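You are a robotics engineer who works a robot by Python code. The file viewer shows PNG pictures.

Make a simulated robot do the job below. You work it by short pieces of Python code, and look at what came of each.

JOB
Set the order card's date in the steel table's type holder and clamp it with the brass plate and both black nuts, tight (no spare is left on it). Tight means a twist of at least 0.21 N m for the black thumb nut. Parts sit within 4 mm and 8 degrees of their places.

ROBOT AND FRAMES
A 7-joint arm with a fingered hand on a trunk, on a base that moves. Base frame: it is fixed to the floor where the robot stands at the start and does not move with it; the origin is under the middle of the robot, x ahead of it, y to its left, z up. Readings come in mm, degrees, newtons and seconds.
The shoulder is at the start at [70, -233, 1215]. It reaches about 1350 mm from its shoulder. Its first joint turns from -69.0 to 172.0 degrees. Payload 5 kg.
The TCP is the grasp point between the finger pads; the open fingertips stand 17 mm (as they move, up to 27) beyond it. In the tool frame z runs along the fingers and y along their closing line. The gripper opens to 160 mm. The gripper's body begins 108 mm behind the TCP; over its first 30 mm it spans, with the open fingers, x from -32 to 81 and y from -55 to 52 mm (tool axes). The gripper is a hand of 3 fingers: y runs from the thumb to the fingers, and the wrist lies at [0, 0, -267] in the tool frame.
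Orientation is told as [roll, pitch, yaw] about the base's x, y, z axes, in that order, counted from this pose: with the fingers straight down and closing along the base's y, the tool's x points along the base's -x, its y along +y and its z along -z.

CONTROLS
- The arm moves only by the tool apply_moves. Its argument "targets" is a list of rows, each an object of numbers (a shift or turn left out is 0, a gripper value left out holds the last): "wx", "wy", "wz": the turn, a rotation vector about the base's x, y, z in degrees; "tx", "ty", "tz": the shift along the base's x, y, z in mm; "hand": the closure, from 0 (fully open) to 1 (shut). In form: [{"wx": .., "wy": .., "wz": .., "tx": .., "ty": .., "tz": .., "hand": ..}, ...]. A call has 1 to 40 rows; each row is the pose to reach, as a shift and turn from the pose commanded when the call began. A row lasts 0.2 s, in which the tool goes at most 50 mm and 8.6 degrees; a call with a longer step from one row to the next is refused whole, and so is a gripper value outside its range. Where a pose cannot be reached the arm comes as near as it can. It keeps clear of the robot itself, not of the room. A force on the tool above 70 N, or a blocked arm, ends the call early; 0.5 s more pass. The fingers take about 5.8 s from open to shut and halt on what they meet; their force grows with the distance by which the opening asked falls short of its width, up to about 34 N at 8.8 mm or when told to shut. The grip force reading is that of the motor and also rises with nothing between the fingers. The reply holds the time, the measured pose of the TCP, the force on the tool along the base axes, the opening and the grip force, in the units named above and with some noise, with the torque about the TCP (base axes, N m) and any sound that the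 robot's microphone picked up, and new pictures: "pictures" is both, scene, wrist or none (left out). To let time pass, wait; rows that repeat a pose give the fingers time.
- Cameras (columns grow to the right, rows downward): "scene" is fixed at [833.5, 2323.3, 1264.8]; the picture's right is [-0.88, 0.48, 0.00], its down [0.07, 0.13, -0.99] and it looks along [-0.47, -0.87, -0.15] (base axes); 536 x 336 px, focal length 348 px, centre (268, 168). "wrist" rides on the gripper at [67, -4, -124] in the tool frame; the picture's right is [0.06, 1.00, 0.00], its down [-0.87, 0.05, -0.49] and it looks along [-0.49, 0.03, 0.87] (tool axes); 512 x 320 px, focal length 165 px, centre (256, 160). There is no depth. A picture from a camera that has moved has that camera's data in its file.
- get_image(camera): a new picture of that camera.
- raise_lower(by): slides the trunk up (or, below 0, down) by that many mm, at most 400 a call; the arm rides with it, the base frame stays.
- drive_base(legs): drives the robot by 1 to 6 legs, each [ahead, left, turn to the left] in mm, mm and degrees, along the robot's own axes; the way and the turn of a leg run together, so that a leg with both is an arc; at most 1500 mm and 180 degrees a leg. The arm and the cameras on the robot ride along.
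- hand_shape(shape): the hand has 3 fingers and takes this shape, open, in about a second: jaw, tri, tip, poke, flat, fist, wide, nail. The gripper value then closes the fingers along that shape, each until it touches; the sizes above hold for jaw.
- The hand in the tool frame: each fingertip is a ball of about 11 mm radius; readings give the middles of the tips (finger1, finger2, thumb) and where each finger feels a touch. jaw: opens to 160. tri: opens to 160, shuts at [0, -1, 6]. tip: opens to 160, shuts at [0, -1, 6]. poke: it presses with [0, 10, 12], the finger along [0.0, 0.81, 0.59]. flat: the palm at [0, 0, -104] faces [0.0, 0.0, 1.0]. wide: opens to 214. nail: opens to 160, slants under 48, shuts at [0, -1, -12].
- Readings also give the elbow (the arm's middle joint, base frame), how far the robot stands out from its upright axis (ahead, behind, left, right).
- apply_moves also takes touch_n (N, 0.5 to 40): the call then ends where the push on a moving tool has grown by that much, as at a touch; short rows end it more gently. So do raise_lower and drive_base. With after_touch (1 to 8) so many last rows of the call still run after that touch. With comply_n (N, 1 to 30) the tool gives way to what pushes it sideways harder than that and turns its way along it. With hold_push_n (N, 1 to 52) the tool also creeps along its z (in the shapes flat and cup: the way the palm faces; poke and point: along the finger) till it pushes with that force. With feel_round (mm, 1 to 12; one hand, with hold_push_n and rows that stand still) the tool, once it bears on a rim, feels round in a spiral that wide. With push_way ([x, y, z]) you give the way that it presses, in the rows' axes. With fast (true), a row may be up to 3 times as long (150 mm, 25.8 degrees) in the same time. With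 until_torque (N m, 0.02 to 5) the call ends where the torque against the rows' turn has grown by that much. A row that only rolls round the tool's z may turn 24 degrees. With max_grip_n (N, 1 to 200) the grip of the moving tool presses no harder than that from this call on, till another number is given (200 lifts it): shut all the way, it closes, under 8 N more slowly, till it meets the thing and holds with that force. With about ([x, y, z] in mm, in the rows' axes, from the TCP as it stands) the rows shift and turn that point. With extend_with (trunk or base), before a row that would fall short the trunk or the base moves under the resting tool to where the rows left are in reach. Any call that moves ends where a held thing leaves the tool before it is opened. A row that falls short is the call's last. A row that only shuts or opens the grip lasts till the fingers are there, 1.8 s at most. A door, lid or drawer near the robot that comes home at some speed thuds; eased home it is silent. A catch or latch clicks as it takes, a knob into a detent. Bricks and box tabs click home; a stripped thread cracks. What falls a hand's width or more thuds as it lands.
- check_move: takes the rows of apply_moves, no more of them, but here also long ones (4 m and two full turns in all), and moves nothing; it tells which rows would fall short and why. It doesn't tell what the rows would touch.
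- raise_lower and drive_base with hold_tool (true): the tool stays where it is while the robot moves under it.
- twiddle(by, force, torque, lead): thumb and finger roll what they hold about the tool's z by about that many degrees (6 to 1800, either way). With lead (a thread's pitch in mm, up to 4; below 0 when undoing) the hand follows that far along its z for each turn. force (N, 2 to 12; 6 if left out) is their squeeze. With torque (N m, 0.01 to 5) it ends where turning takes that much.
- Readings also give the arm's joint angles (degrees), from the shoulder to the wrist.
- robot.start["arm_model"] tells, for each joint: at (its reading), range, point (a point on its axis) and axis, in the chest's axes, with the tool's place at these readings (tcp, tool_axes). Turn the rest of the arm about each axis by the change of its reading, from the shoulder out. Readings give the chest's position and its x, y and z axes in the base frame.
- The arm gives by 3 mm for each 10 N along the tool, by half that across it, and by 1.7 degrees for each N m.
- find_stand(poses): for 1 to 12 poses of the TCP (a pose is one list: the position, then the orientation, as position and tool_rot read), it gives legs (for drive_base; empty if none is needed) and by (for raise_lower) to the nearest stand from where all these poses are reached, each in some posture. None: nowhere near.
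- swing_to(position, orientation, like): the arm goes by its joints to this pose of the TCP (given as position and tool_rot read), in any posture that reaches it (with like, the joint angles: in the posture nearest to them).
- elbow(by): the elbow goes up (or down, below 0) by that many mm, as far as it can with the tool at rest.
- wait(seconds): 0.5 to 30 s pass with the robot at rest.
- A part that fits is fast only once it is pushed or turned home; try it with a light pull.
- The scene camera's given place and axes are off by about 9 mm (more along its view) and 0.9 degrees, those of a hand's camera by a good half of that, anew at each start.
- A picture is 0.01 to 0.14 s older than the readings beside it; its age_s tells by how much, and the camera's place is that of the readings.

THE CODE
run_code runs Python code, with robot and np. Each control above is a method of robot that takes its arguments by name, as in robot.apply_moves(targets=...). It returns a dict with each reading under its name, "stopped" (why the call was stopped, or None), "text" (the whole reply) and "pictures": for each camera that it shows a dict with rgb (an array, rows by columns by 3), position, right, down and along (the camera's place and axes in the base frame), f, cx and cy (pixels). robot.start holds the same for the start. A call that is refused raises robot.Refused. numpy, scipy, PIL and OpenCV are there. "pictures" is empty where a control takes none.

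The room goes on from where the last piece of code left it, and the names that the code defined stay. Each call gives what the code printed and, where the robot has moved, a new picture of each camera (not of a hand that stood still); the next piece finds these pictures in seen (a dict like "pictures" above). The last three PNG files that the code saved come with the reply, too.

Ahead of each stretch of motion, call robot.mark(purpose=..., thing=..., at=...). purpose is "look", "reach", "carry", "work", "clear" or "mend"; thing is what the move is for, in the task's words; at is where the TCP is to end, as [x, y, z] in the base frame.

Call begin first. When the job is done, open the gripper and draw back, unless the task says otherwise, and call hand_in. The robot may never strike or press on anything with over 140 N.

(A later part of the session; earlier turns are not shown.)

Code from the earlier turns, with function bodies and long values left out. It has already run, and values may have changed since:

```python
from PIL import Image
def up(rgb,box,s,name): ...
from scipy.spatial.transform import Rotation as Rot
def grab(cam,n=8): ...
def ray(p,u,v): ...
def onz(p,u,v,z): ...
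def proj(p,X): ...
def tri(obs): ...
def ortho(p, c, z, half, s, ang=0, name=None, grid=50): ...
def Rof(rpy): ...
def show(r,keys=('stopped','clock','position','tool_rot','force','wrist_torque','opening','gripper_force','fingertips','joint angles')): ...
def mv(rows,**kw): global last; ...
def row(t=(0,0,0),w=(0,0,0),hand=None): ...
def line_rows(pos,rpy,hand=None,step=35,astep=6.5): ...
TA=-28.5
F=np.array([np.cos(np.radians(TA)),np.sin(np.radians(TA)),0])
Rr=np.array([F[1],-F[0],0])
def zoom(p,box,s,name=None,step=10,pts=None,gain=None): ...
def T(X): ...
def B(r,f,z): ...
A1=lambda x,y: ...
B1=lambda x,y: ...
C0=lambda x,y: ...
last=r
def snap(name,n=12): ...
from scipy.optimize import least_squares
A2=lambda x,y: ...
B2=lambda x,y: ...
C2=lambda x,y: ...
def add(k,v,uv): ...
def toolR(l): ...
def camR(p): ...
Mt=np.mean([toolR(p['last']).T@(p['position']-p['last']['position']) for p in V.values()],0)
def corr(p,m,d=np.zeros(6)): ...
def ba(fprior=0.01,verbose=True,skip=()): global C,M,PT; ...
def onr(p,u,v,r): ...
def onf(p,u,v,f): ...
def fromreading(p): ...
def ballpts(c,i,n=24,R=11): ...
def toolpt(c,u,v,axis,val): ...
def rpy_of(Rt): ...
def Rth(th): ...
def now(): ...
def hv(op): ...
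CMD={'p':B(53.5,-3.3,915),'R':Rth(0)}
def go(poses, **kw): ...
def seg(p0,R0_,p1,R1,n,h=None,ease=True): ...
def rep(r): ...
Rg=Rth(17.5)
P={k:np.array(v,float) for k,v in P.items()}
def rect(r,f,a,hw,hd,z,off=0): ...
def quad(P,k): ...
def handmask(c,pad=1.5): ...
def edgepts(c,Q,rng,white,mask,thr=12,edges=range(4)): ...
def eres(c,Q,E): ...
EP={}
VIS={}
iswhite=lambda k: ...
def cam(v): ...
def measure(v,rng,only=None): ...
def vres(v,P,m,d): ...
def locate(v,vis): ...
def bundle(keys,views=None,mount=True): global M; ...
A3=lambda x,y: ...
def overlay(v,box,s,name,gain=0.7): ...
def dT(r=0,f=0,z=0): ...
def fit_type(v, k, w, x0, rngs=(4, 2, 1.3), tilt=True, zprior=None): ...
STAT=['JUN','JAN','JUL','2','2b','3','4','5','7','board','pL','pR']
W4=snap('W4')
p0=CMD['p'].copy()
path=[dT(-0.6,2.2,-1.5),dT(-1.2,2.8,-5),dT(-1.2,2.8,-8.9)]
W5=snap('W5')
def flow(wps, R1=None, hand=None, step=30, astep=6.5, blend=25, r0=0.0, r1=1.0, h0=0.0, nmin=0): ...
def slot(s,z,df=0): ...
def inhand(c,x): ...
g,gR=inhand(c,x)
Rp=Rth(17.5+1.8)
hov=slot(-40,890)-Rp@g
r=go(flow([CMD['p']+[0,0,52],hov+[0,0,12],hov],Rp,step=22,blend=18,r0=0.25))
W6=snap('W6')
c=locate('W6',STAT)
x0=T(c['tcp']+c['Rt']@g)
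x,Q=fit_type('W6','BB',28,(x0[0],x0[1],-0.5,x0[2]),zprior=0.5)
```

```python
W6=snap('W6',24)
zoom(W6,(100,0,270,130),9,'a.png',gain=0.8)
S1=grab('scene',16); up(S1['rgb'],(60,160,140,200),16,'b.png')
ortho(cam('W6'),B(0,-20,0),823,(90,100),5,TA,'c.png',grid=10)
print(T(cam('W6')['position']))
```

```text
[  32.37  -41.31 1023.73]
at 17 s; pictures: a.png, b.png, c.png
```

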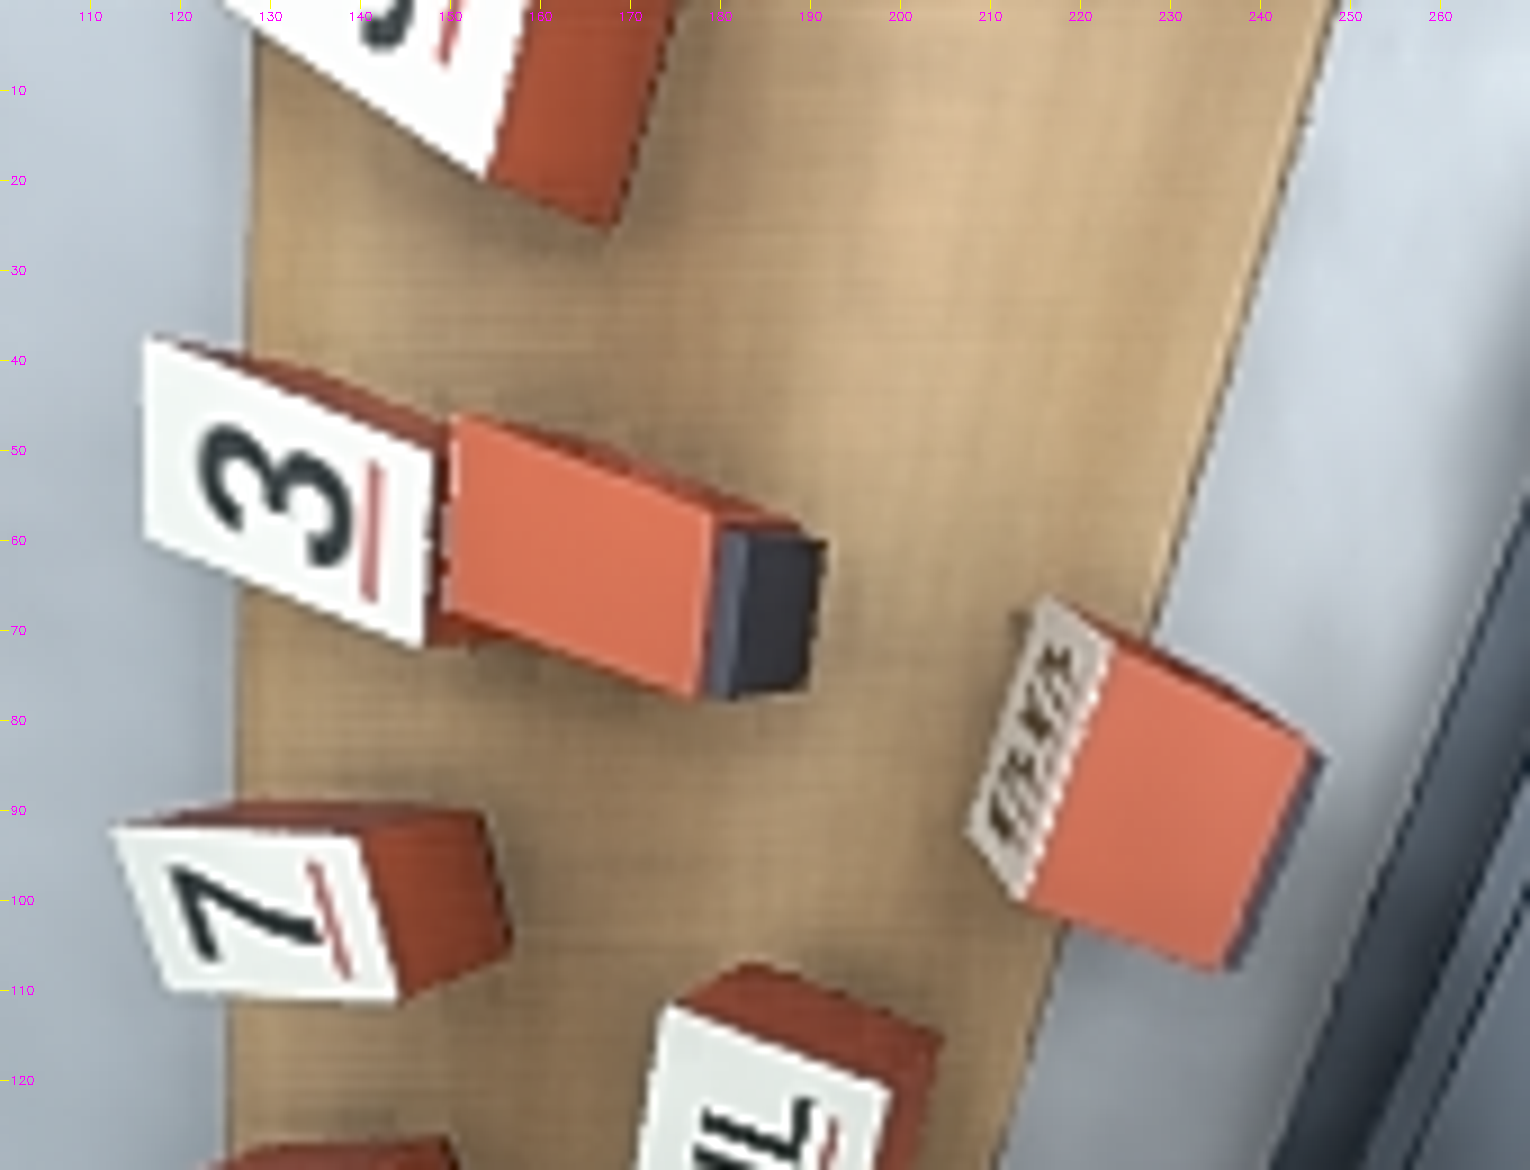

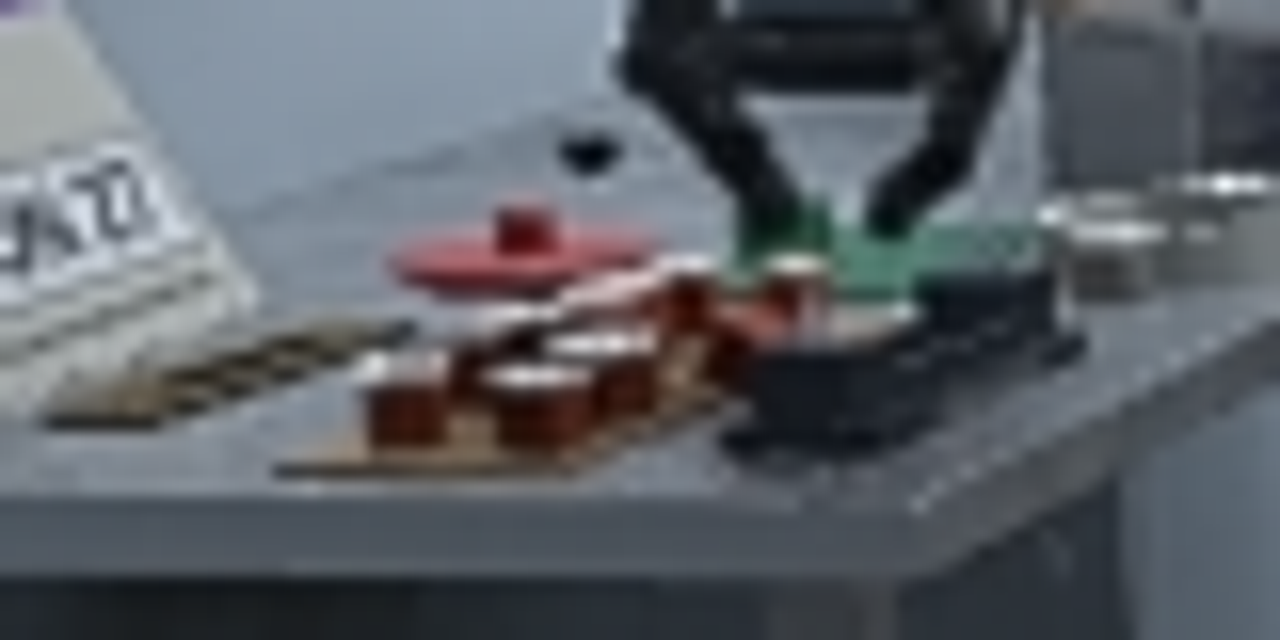

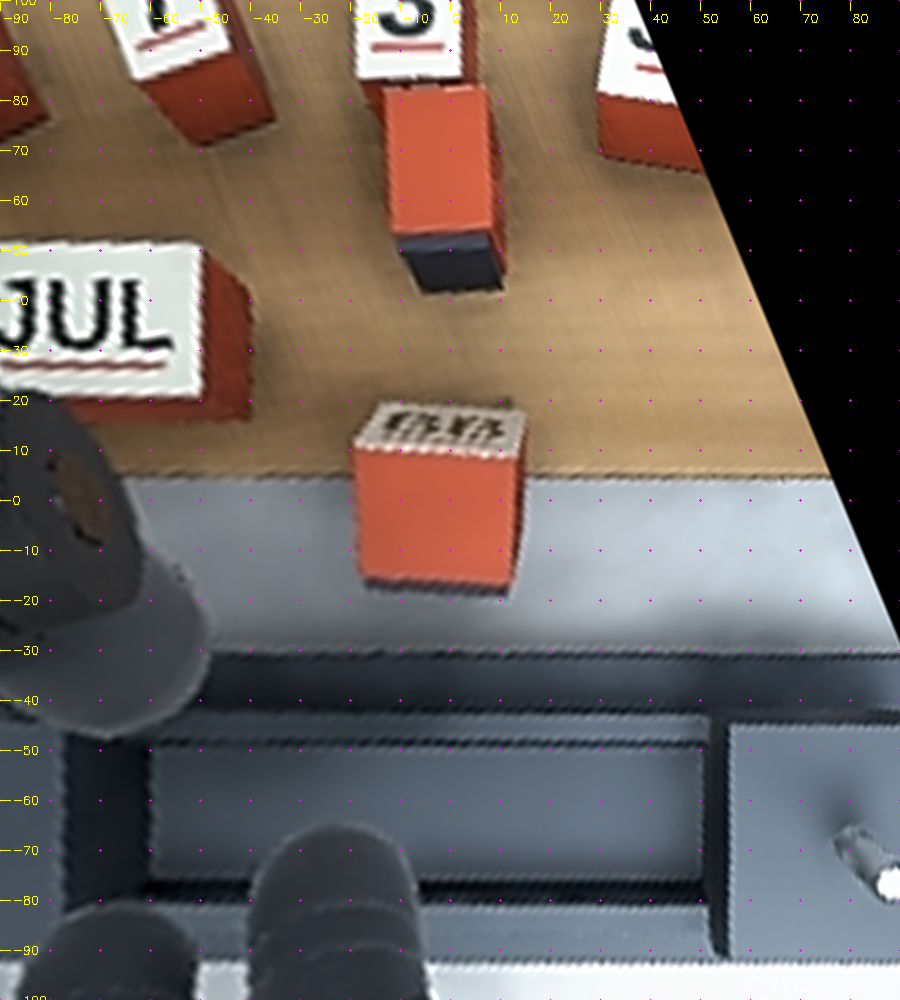

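```python
A6=lambda x,y:(100+x/9,y/9)
STAT=['JUN','JAN','JUL','2b','4','5','7','board','pL','pR']
c=locate('W6',STAT)
x3,_=fit_type('W6','3',18,(*P['3'],851.8),zprior=0.1,tilt=False)
RT=np.stack([Rr,F,[0,0,1.]],1)
def boxR(x): return RT@Rot.from_euler('xyz',x[3:6],degrees=True).as_matrix()
def boxpts(x,L): return B(*x[:3])+np.array(L,float)@boxR(x).T   # origin: label centre
def rs(x):
    h=x[12]
    a=proj(c,boxpts(x[:6],[(14,13,0),(14,-13,0),(-14,-13,0),(-14,13,0),(14,-13,-h),(-14,-13,-h)]))-[A6(1043,593),A6(1117,645),A6(1022,903),A6(965,833),A6(1312,742),A6(1222,972)]
    b=proj(c,boxpts(x[6:12],[(9,-13,0),(-9,-13,0),(9,-13,-h),(-9,-13,-h),(9-x[14],-13+x[14],-x[13]),(-9+x[14],-13+x[14],-x[13]),(9-x[14],13-x[14],-x[13]),(-9+x[14],13-x[14],-x[13])]))-[A6(452,412),A6(445,610),A6(713,512),A6(697,698),A6(748,530),A6(728,698),A6(827,542),A6(808,690)]
    low=boxpts(x[:6],[(14,13,-h),(-14,13,-h)])[:,2]-820.6
    return np.concatenate([a.ravel()/.3,b.ravel()/.3,[(x[8]-836.8)/.3,(x[9]+90)/.3,x[10]/.3],low/0.5])
s=least_squares(rs,[0,-8,837,-80,0,-3, 0,46,836.8,-90,0,0, 25,28,1]); print(s.x,np.round(s.fun*.3,1))
xB=s.x[:6]; x2=s.x[6:12]
print('BB centre',T(boxpts(xB,[(0,0,-12.5)])),'2 centre',T(boxpts(x2,[(0,0,-12.5)])))
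print(T(boxpts(xB,[(0,13,0),(0,-13,0),(0,13,-25),(0,-13,-25)])))
```

```text
W6 tcp [-21.77 -66.76 904.33] rpy [ 0.01  0.   80.27] d [-0.75  1.06  0.45  0.01  0.05 -0.02] n 599 med 0.26
3 r,f,ang,z,tilt_r,tilt_f [ -1.64  61.73   0.64 851.76  -0.    -0.  ] sd [0.04 0.08 0.29 0.11 0.01 0.01] n [19 32 20 30]
[  3.35 -10.26 843.49 -61.75   2.21  -3.27   2.6   47.93 836.8  -89.98
   0.18   3.26  24.75  27.81   0.97] [-0.  -0.3 -0.3 -0.2  0.1  0.4  0.  -0.1  0.5 -0.2 -0.3  0.4  0.1 -0.2
  0.2  0.2  0.  -0.3 -0.3  0.2 -0.1  0.3  0.   0.2  0.1 -0.2 -0.  -0.2
 -0.   0.   0.2 -0.5  0.2]
BB centre [[  2.49 -21.24 837.58]] 2 centre [[  3.31  35.45 836.79]]
[[  3.26  -4.09 832.05]
 [  3.43 -16.43 854.94]
 [  1.54 -26.05 820.23]
 [  1.72 -38.39 843.11]]
at 17 s; pictures: none, as the robot has not moved
```

```python
P['3']=x3[:3].copy()
def chk(poses):
    rows=[row(np.array(p)-CMD['p'],Rot.from_matrix(R@CMD['R'].T).as_rotvec(degrees=True),h) for p,R,h in poses]
    t=robot.check_move(targets=rows)['text']; print(t); return 'every row is in reach' in t
tiltR=lambda a:Rot.from_rotvec(a*Rr,degrees=True).as_matrix()
Rm=Rth(90-3.5); hov=B(2.2,-21,882)
ps=flow([hov],Rm,hand=hv(37))
chk(ps+[(hov-[0,0,40],Rm,None),(B(30,-5,860),tiltR(20)@Rm,None),(B(30,0,848),tiltR(42)@Rm,None),(B(8,10,848),tiltR(52)@Rm,None),(B(8,10,848),tiltR(-15)@Rm,None)])
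if chk(ps):
    robot.mark(purpose='mend',thing='tipped type BB',at=list(hov))
    r=go(ps); rep(r)
    STAT=['JUN','JAN','JUL','2b','3','4','5','7','board','pL','pR']
    W7=snap('W7'); c=locate('W7',STAT)
    L8=np.array([(sx*14,sy*13,z) for z in(0,-25) for sx,sy in((-1,-1),(1,-1),(1,1),(-1,1))])
    zoom(W7,(200,50,320,180),9,'a.png',gain=0.7,pts=proj(c,boxpts(xB,L8)))
```

```text
every row is in reach
fingertips at the last pose, as now bent (base frame): [[725.0, 14.0, 838.0], [700.0, 29.0, 844.0], [735.0, 56.0, 843.0]]
every row is in reach
fingertips at the last pose, as now bent (base frame): [[702.0, 33.0, 875.0], [677.0, 49.0, 874.0], [711.0, 76.0, 877.0]]
stopped: None t 20.1 | cmd [  2.2 -21.  882. ] read [  3.7  -20.64 881.  ] cam [  2.63 -18.8  880.56] | rot [0.0, -0.4, 148.3] [  0.07  -0.32 148.19] [  0.   0. 148.]
force: [0.3, 0.6, -0.3]
wrist_torque: [0.02, 0.02, 0.04]
opening: 38.9
gripper_force: 0.1
shape: tip
fingertips: [[14.5, 29.0, 6.6], [-15.3, 29.1, 6.2], [-0.3, -31.3, 4.9]]
joint angles: [121.1, 7.6, -128.7, 106.4, -49.5, 20.8, -52.5]
tips [array([ 32.43,  -6.03, 873.91]), array([ 30.81, -35.79, 874.48]), array([-28.63, -17.32, 875.62])]
W7 tcp [  2.21 -20.11 880.13] rpy [  0.09  -0.61 148.16] d [-0.95  1.   -0.43  0.13  0.26 -0.04] n 1100 med 0.35
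at 20 s; pictures: scene, wrist, a.png
```

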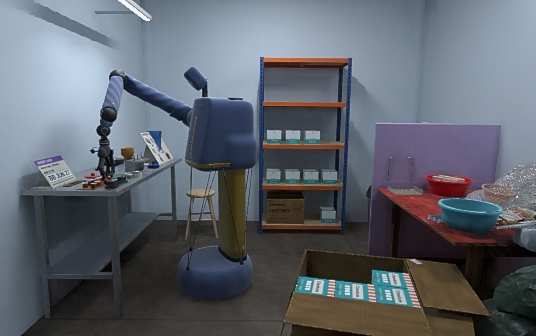

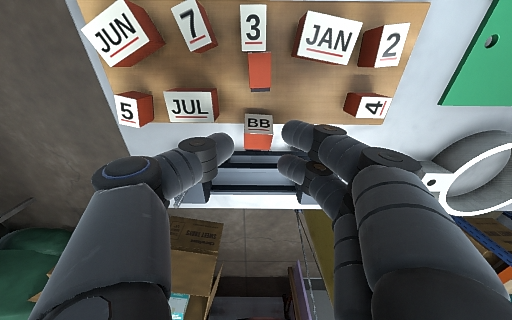

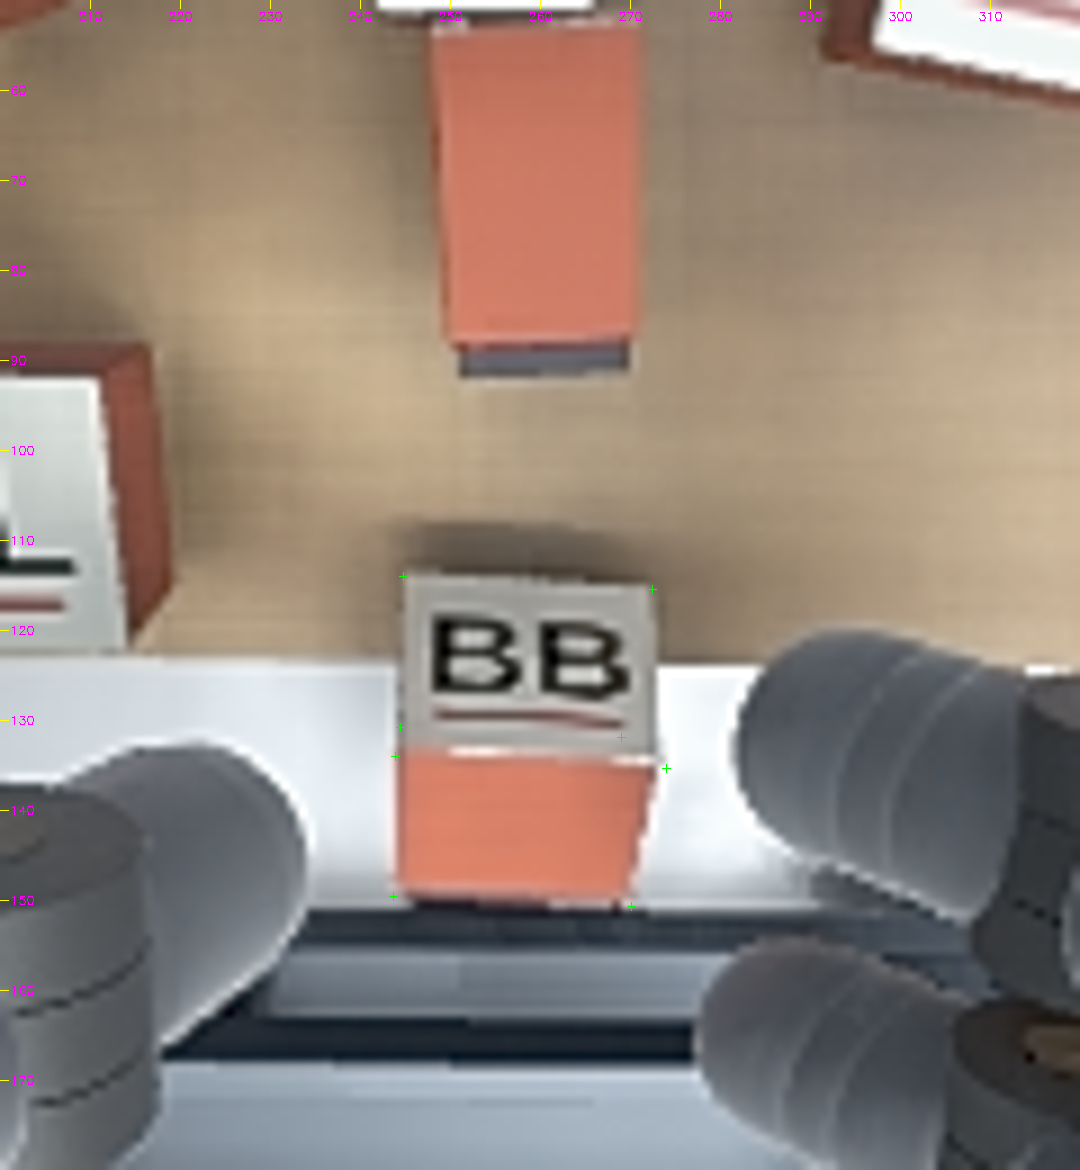

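```python
for v in('W0','W1','W2','W3','W4','W5'):
    EP[v].pop('3',None); VIS[v]=[k for k in VIS[v] if k!='3']
bundle(list(P))
for v in EP: c=cam(v); print(v,T(c['tcp']),rpy_of(c['Rt']))
A7=lambda x,y:(200+x/9,50+y/9)
c6,c7=cam('W6'),cam('W7')
LB=[(14,13,0),(14,-13,0),(-14,-13,0),(-14,13,0),(14,-13,-25),(-14,-13,-25)]
def rs(x):
    X=boxpts(x,LB)
    a=proj(c6,X)-[A6(1043,593),A6(1117,645),A6(1022,903),A6(965,833),A6(1312,742),A6(1222,972)]
    b=proj(c7,X)-[A7(655,583),A7(660,763),A7(398,746),A7(405,570),A7(630,903),A7(396,890)]
    return np.r_[a.ravel(),b.ravel()]
s=least_squares(rs,xB); xB=s.x; print(xB,np.round(s.fun,1))
print('centre',T(boxpts(xB,[(0,0,-12.5)]))); print(T(boxpts(xB,[(0,13,0),(0,-13,0),(0,13,-25),(0,-13,-25),(0,12,-28)])))
for a,b in [((713,512),(636,338)),((697,698),(446,344)),((748,530),(631,370)),((728,698),(459,378))]:
    X,e=tri([(c6,*A6(*a)),(c7,*A7(*b))]); print(T(X),np.array(e).ravel())
overlay('W7',(60,0,450,220),4,'a.png')
```

```text
M [-6.39 -1.11  4.39 -0.02 -0.25 -0.06  0.34]
{'zt': [852.55], 'H': [-2.53, -81.47, -0.28], 'zp': [858.64], 'hd': [55.25, 90.73, 19.81], 'board': [-2.05, 34.4, -0.26, 141.29, 50.52], 'bias': [0.01], 'zb': [822.87], 'BB': [53.21, 7.0, -0.26], '2': [3.59, 8.05, 2.94], '7': [-45.14, 63.52, 19.59], 'JUN': [-101.12, 57.97, 25.45], 'JAN': [52.27, 54.79, -10.09], '3': [-1.96, 62.09, 1.2], 'JUL': [-57.68, 7.37, -0.24], '5': [-113.62, 3.1, -13.07], '2b': [99.77, 52.5, 5.0], '4': [102.58, 8.1, 88.54]}
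W0 [-176.69 -339.19 1100.34] [0.01 0.12 0.05]
W1 [  -2.12  -35.47 1001.17] [  0.23  -0.22 -19.87]
W2 [ 53.58  -2.34 915.58] [-0.29  0.01 61.55]
W3 [ 61.87   5.73 872.55] [-0.07  0.   78.95]
W4 [ 61.96  -0.66 862.63] [-0.1   0.03 78.87]
W5 [ 60.86   2.79 854.38] [-0.11  0.06 78.88]
W6 [-22.   -66.63 905.07] [-0.09  0.04 80.3 ]
W7 [  2.01 -19.93 880.77] [ -0.    -0.43 148.18]
[  2.99  -9.68 842.75 -61.7    1.89  -3.37] [ 0.1 -0.3 -0.4 -0.1  0.1  0.2  0.1 -0.4  0.5 -0.1 -0.2  0.2 -0.4  0.2
  0.4 -0.1 -0.3  0.3 -0.   0.1 -0.  -0.4 -0.3 -0.1]
centre [[  2.14 -20.65 836.83]]
[[  2.97  -3.5  831.31]
 [  3.   -15.85 854.19]
 [  1.29 -25.45 819.46]
 [  1.32 -37.8  842.34]
 [  1.09 -28.56 818.92]]
[ 12.41  23.89 850.91] [ 0.05  0.26  0.23 -0.09]
[ -5.25  23.1  849.67] [ 0.03  0.19  0.18 -0.07]
[ 12.11  20.92 849.54] [ 0.03  0.15  0.13 -0.05]
[ -4.05  20.13 849.5 ] [ 0.03  0.21  0.2  -0.08]
at 20 s; pictures: a.png
```

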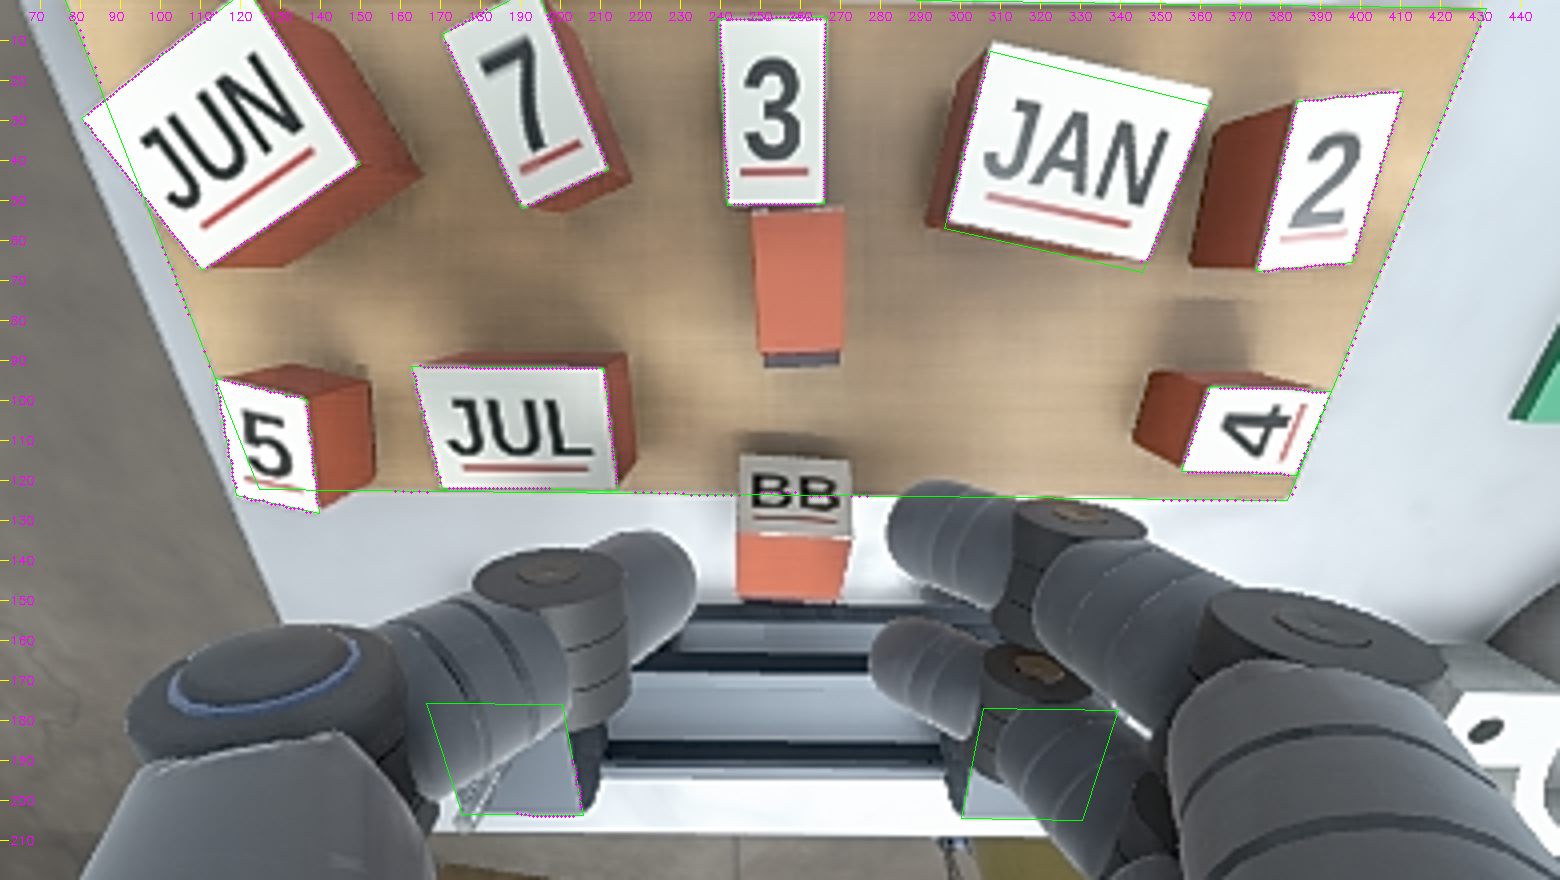

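```python
xj,_=fit_type('W7','JAN',40,(*P['JAN'],P['zt'][0]),zprior=0.05,tilt=False); P['JAN']=xj[:3].copy()
for v in('W0','W1','W2','W3','W4'):
    EP[v].pop('JAN',None); VIS[v]=[k for k in VIS[v] if k!='JAN']
tg=B(2.6,-22,844.8)
robot.mark(purpose='mend',thing='tipped type BB',at=list(tg))
r=go(flow([tg],step=12),touch_n=5); rep(r)
if not r['stopped']:
    r=go([(tg,Rm,hv(20))]*2,max_grip_n=7); rep(r)
    W8=snap('W8'); c8=locate('W8',STAT)
    r=go([(tg+[0,0,z],Rm,None) for z in(3,7,10)]); rep(r)
    W9=snap('W9'); c9=locate('W9',STAT)
    Image.fromarray(np.hstack([zoom(w,(220,110,300,200),9,gain=0.7) for w in(W8,W9)])).save('a.png')
```

```text
JAN r,f,ang,z,tilt_r,tilt_f [ 52.58  56.34  -9.07 852.59   0.    -0.  ] sd [0.04 0.02 0.1  0.07 0.01 0.01] n [48 42 54 43]
stopped: stopped in row 6: the force on the tool changed by as much as was asked; the commanded pose now lies on the row's line, as far along as the tool got t 22.5 | cmd [  3.45 -21.45 842.6 ] read [  3.45 -21.45 842.6 ] cam [  4.28 -21.4  843.07] | rot [0.0, -0.4, 148.2] [  0.07  -0.41 148.02] [  0.   0. 148.]
force: [-0.2, 0.5, 0.2]
wrist_torque: [0.02, 0.01, 0.02]
opening: 34.9
gripper_force: 8.0
shape: tip
fingertips: [[15.3, 24.5, 5.1], [-14.9, 25.4, 5.0], [0.3, -25.1, 2.7]]
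joint angles: [116.2, 8.4, -126.9, 105.7, -52.1, 16.7, -53.7]
stopped in row 6: the force on the tool changed by as much as was asked; the commanded pose now lies on the row's line, as far along as the tool got
tips [array([ 29.67,  -7.65, 837.88]), array([ 28.74, -37.85, 838.2 ]), array([-20.75, -19.6 , 840.33])]
at 23 s; pictures: scene, wrist
```

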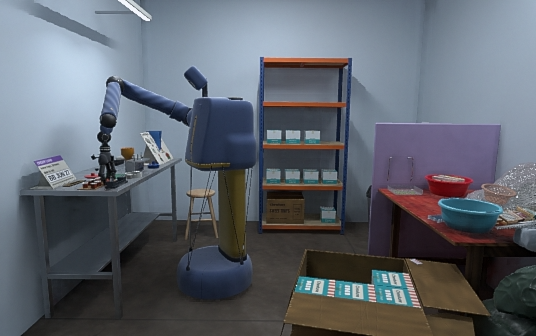

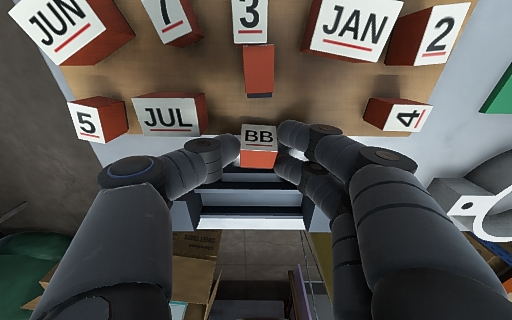

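```python
W8=snap('W8'); c8=locate('W8',STAT)
print([T(c8['tcp']+c8['Rt']@np.array(t)) for t in last['fingertips']])
zoom(W8,(180,100,340,200),9,'a.png',gain=0.7,pts=np.vstack([proj(c8,boxpts(xB,L8))]+[ballpts(c8,i) for i in range(3)]))
S1=grab('scene',16); up(S1['rgb'],(60,150,140,200),14,'b.png')
```

```text
W8 tcp [  3.29 -21.37 842.79] rpy [ -0.01  -0.4  148.12] d [ 0.5   0.86 -0.27  0.06 -0.05  0.1 ] n 861 med 0.26
[array([ 28.64,  -7.57, 837.58]), array([ 27.76, -37.77, 837.89]), array([-21.75, -19.61, 840.1 ])]
at 23 s; pictures: a.png, b.png
```

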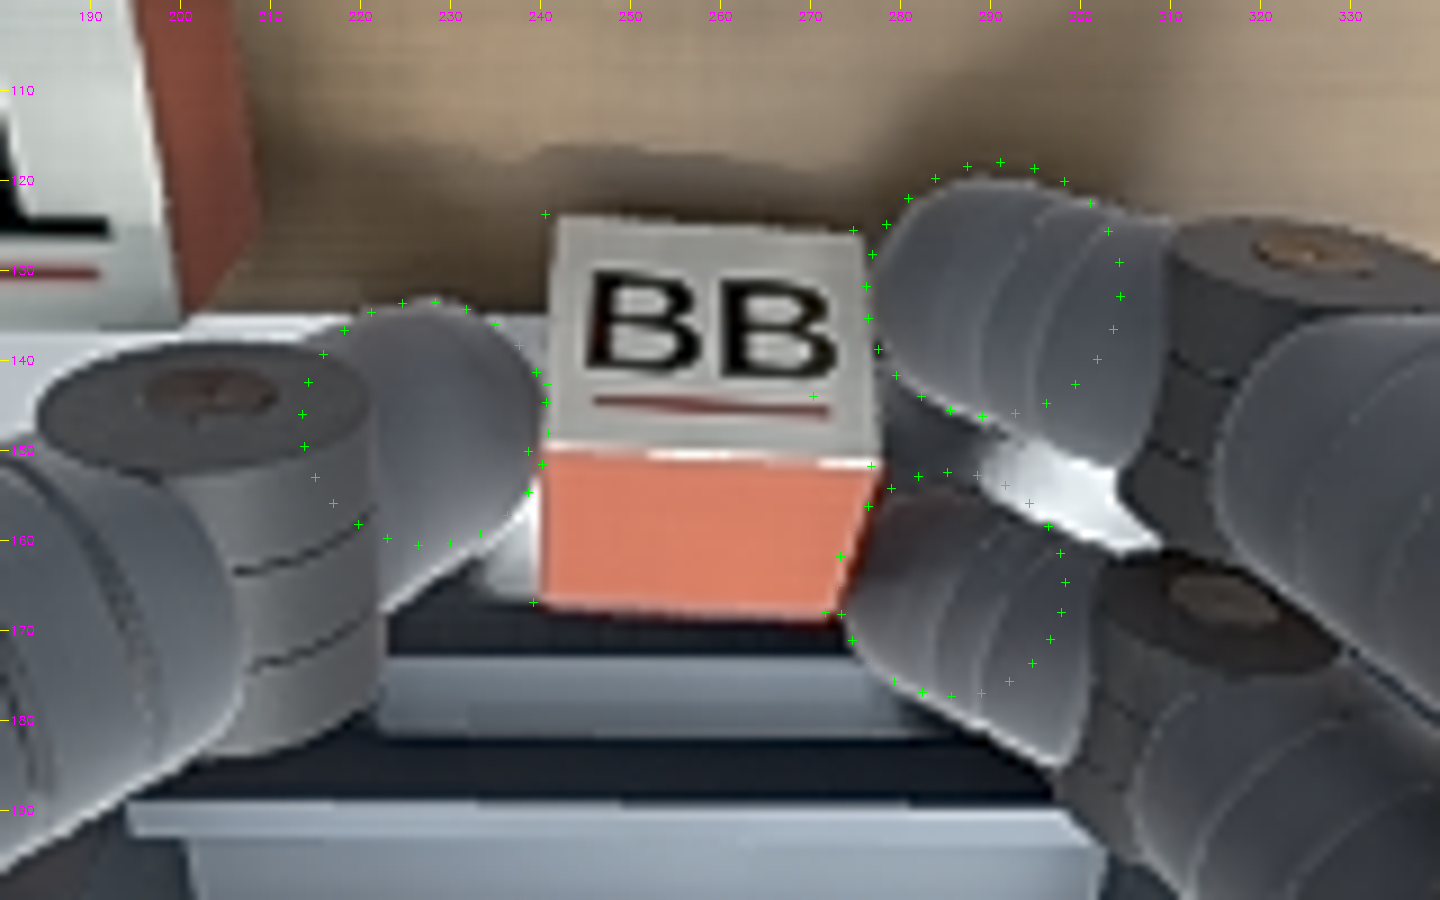

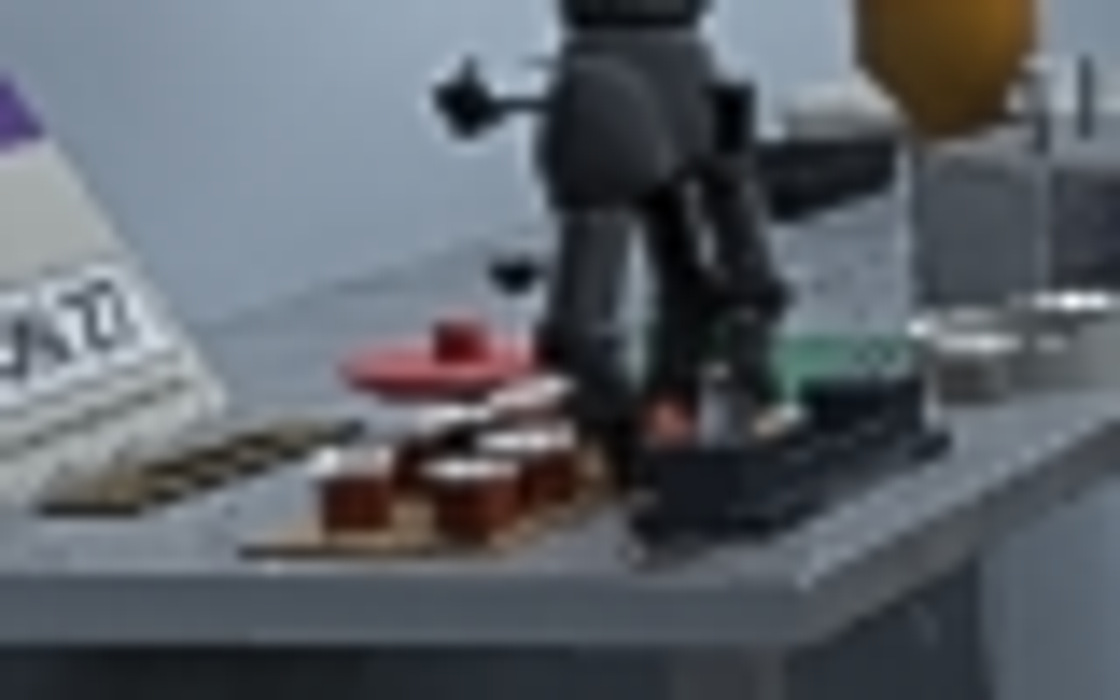

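```python
tg=CMD['p']+[0,0,0.7]
robot.mark(purpose='mend',thing='tipped type BB',at=list(tg+[0,0,10]))
r=go([(tg,Rm,hv(20))]*3,max_grip_n=7); rep(r)
W8=snap('W8'); c8=locate('W8',STAT)
r=go([(tg+[0,0,z],Rm,None) for z in(2,5,8)]); rep(r)
W9=snap('W9'); c9=locate('W9',STAT)
Image.fromarray(np.hstack([zoom(w,(220,110,300,200),9,gain=0.7) for w in(W8,W9)])).save('a.png')
```

```text
stopped: None t 23.3 | cmd [  3.45 -21.45 843.3 ] read [  3.69 -21.89 844.8 ] cam [  4.87 -20.73 844.46] | rot [0.0, -0.4, 148.2] [  0.01  -0.32 148.05] [  0.   0. 148.]
force: [0.0, 0.7, -1.1]
mean force: [-0.03, 0.22, 0.37]
wrist_torque: [0.02, 0.03, 0.03]
opening: 29.7
gripper_force: 7.0
shape: tip
fingertips: [[15.1, 22.7, 5.6], [-15.3, 22.6, 4.8], [0.2, -23.8, 3.9]]
touch: [[14.7, 13.4, 5.8], [-14.8, 13.5, 4.9], [0.0, -13.9, 3.4]]
joint angles: [116.3, 8.5, -126.9, 105.8, -52.1, 16.8, -53.7]
tips [array([ 28.43,  -7.05, 838.78]), array([ 26.5 , -37.39, 839.75]), array([-18.88, -19.12, 840.55])]
W8 tcp [  3.79 -21.09 843.98] rpy [ -0.03  -0.41 148.12] d [ 0.2   1.12 -0.47  0.08  0.05  0.07] n 844 med 0.26
stopped: None t 24.2 | cmd [  3.45 -21.45 851.3 ] read [  3.64 -23.06 852.  ] cam [  2.14 -22.09 852.82] | rot [-0.1, -0.4, 148.2] [ -0.06  -0.37 148.01] [  0.   0. 148.]
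force: [0.3, 0.0, -0.4]
wrist_torque: [0.0, -0.04, -0.03]
opening: 29.4
gripper_force: 6.6
shape: tip
fingertips: [[14.8, 22.7, 4.8], [-15.3, 22.6, 4.8], [-0.3, -24.6, 3.8]]
touch: [[15.1, 14.5, 4.9], [-14.0, 13.5, 4.3], [-0.3, -13.4, 4.4]]
joint angles: [116.8, 8.7, -126.5, 106.0, -52.4, 17.2, -53.6]
tips [array([ 25.69,  -8.73, 847.89]), array([ 23.76, -38.76, 848.09]), array([-22.44, -20.91, 849.05])]
W9 tcp [  3.63 -21.53 852.15] rpy [ -0.06  -0.38 148.12] d [-0.22 -1.57 -0.66  0.    0.01  0.11] n 948 med 0.25
at 24 s; pictures: scene, wrist, a.png
```

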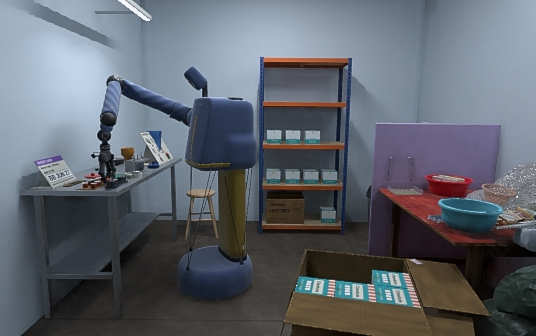

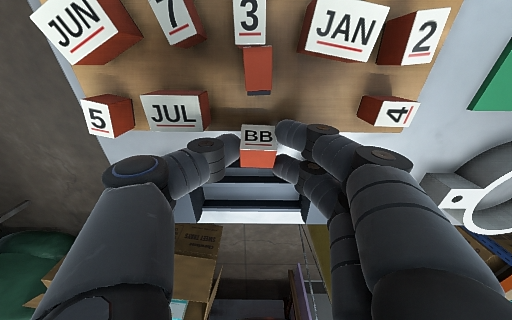

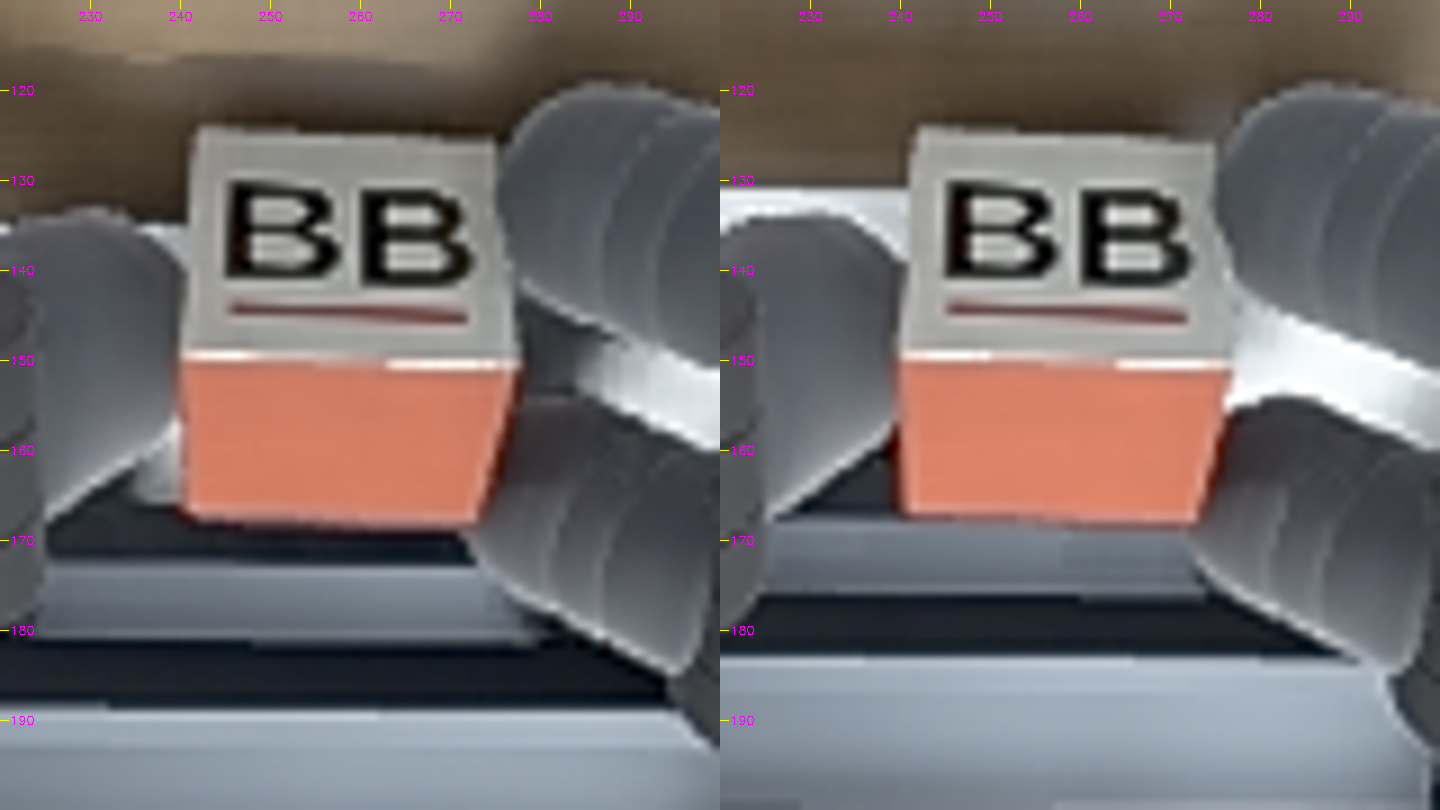

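```python
xb=xB.copy(); xb[0]+=1.0
piv=c8['Rt'].T@(boxpts(xb,[(0,12,-28)])[0]-c8['tcp']); print('pivot in hand',piv)
Re=tiltR(40)@Rth(90)
tg=B(30,12.5,0)-Re@piv; tg[2]=825+12-(Re@np.array([-15.2,22.6,5.5]))[2]
print('tcp',T(tg),'pivot',T(tg+Re@piv),'cam',T(tg+Re@Mt),'palm low',T(tg+Re@[-35,0,-108]))
ps=flow([CMD['p']+dT(0,0,8),tg+[0,0,8],tg],Re,astep=5,blend=10,r1=0.9)
if chk(ps):
    robot.mark(purpose='mend',thing='tipped type BB',at=list(tg))
    r=go(ps); rep(r)
    W10=snap('W10'); c=locate('W10',STAT); print('pivot',T(c['tcp']+c['Rt']@piv))
    Image.fromarray(np.hstack([zoom(w,(220,110,300,200),9,gain=0.7) for w in(W9,W10)])).save('a.png')
```

```text
pivot in hand [-7.38 -1.24 25.12]
tcp [ 31.24   2.01 850.98] pivot [ 30.   12.5 827. ] cam [ 26.91 -27.5  988.9 ] palm low [ 31.24 -94.22 911.22]
every row is in reach
fingertips at the last pose, as now bent (base frame): [[708.0, -5.0, 859.0], [688.0, 6.0, 839.0], [720.0, 42.0, 850.0]]
stopped: None t 26.9 | cmd [ 31.24   2.01 850.98] read [ 30.34   1.34 852.6 ] cam [ 31.8   2.5 853.9] | rot [-0.3, 39.6, 151.4] [ -0.14  39.64 151.45] [ -0.   40.  151.5]
force: [0.2, -0.5, 1.7]
wrist_torque: [-0.06, 0.08, 0.04]
opening: 29.5
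gripper_force: 5.6
shape: tip
fingertips: [[14.8, 22.7, 4.8], [-15.3, 22.6, 4.8], [-0.3, -24.6, 3.8]]
touch: [[15.7, 13.9, 6.3], [-18.1, 18.4, 11.1], [0.1, -14.2, 4.0]]
joint angles: [119.2, -8.1, -131.5, 117.0, -71.1, -14.2, -31.9]
tips [array([ 54.5 ,  16.98, 859.6 ]), array([ 54.38,  -6.2 , 840.4 ]), array([  7.19,   4.68, 850.82])]
W10 tcp [ 30.71   2.8  852.74] rpy [ -0.18  39.64 151.58] d [ 0.78  0.81 -1.16  0.03 -0.01  0.15] n 927 med 0.27
pivot [ 29.38  13.14 828.69]
at 27 s; pictures: scene, wrist, a.png
```

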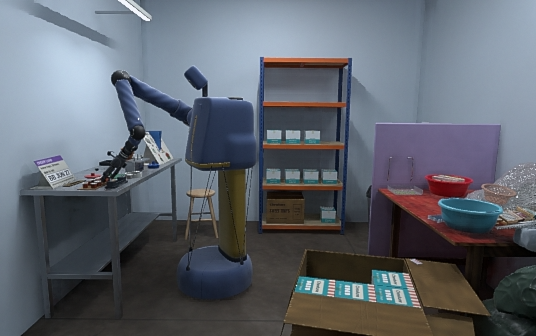

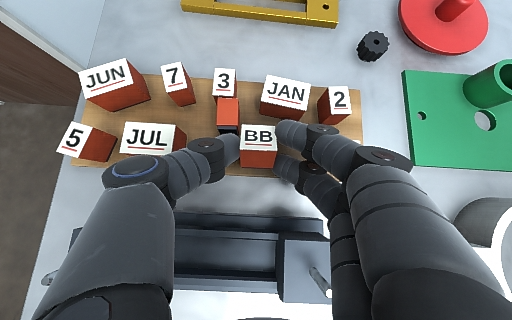

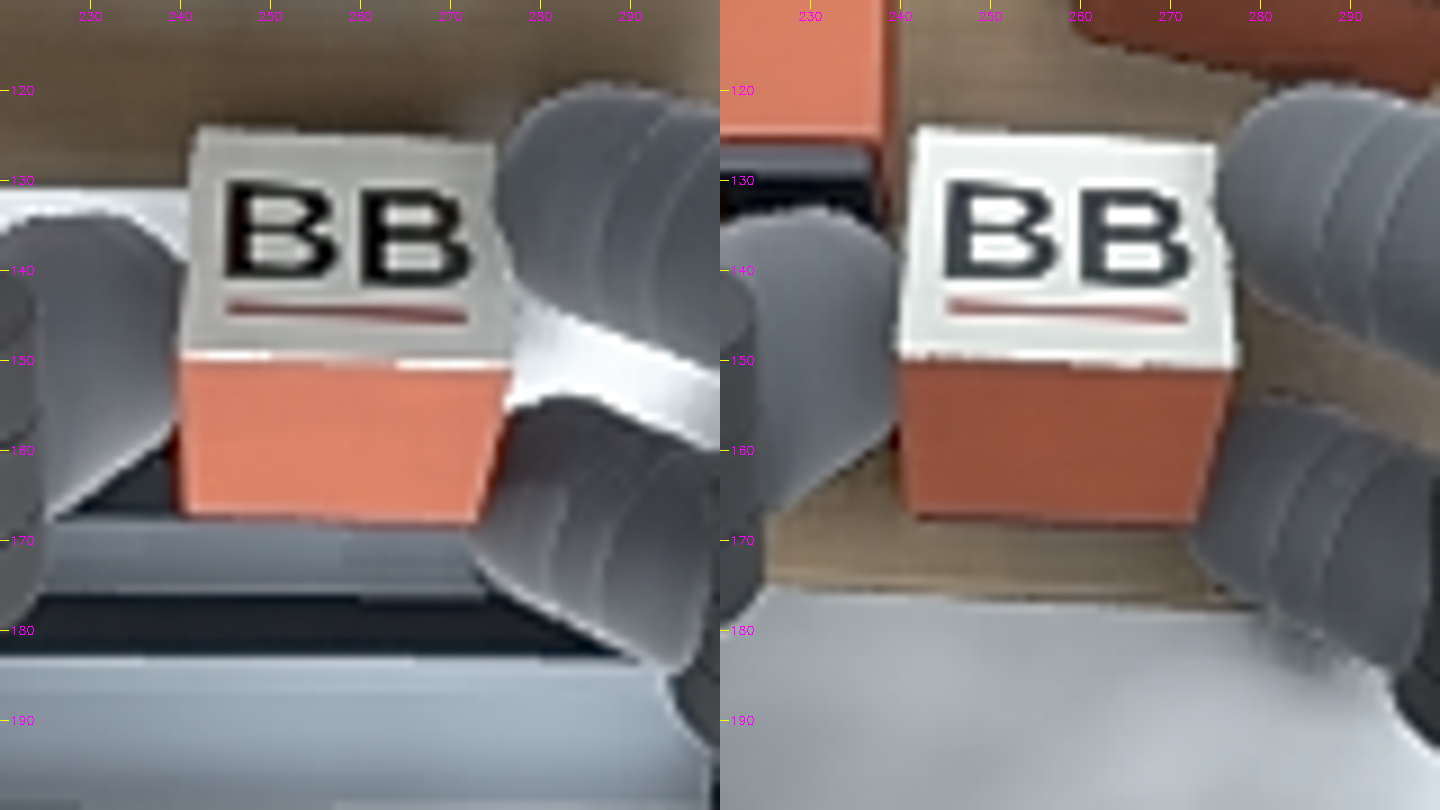

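```python
robot.mark(purpose='mend',thing='tipped type BB',at=list(CMD['p']))
r=go([(CMD['p']+[0,0,0.5],Re,hv(36))]*2); rep(r)
W11=snap('W11'); c=locate('W11',STAT)
zoom(W11,(200,90,320,200),9,'a.png',gain=0.7)
x,Q=fit_type('W11','BB',28,(29.4,1,0,852.5),rngs=(6,3,2,1.3),zprior=0.1,tilt=False)
```

```text
stopped: None t 28.0 | cmd [ 31.24   2.01 851.48] read [ 31.09   0.38 851.8 ] cam [ 31.02   0.45 853.48] | rot [-0.2, 39.5, 151.5] [ -0.15  39.62 151.46] [ -0.   40.  151.5]
force: [-0.4, 0.4, 0.8]
wrist_torque: [-0.02, 0.0, 0.02]
opening: 33.7
gripper_force: 0.0
shape: tip
fingertips: [[15.3, 25.8, 6.2], [-14.7, 25.7, 5.7], [-1.0, -25.9, 3.9]]
touch: [-, [-21.7, 24.0, 16.2], -]
joint angles: [119.2, -8.1, -131.5, 117.1, -71.2, -14.1, -31.8]
tips [array([ 56.81,  16.22, 858.41]), array([ 56.7 ,  -7.21, 839.67]), array([  5.11,   2.15, 849.89])]
W11 tcp [ 30.87   1.83 852.77] rpy [ -0.18  39.59 151.56] d [ 1.28 -0.53 -0.71  0.03  0.01  0.12] n 952 med 0.28
BB r,f,ang,z,tilt_r,tilt_f [ 29.69  -0.79  -2.3  852.49   0.     0.  ] sd [0.06 0.04 0.24 0.1  0.01 0.01] n [32 18 31 15]
at 28 s; pictures: scene, wrist, a.png
```

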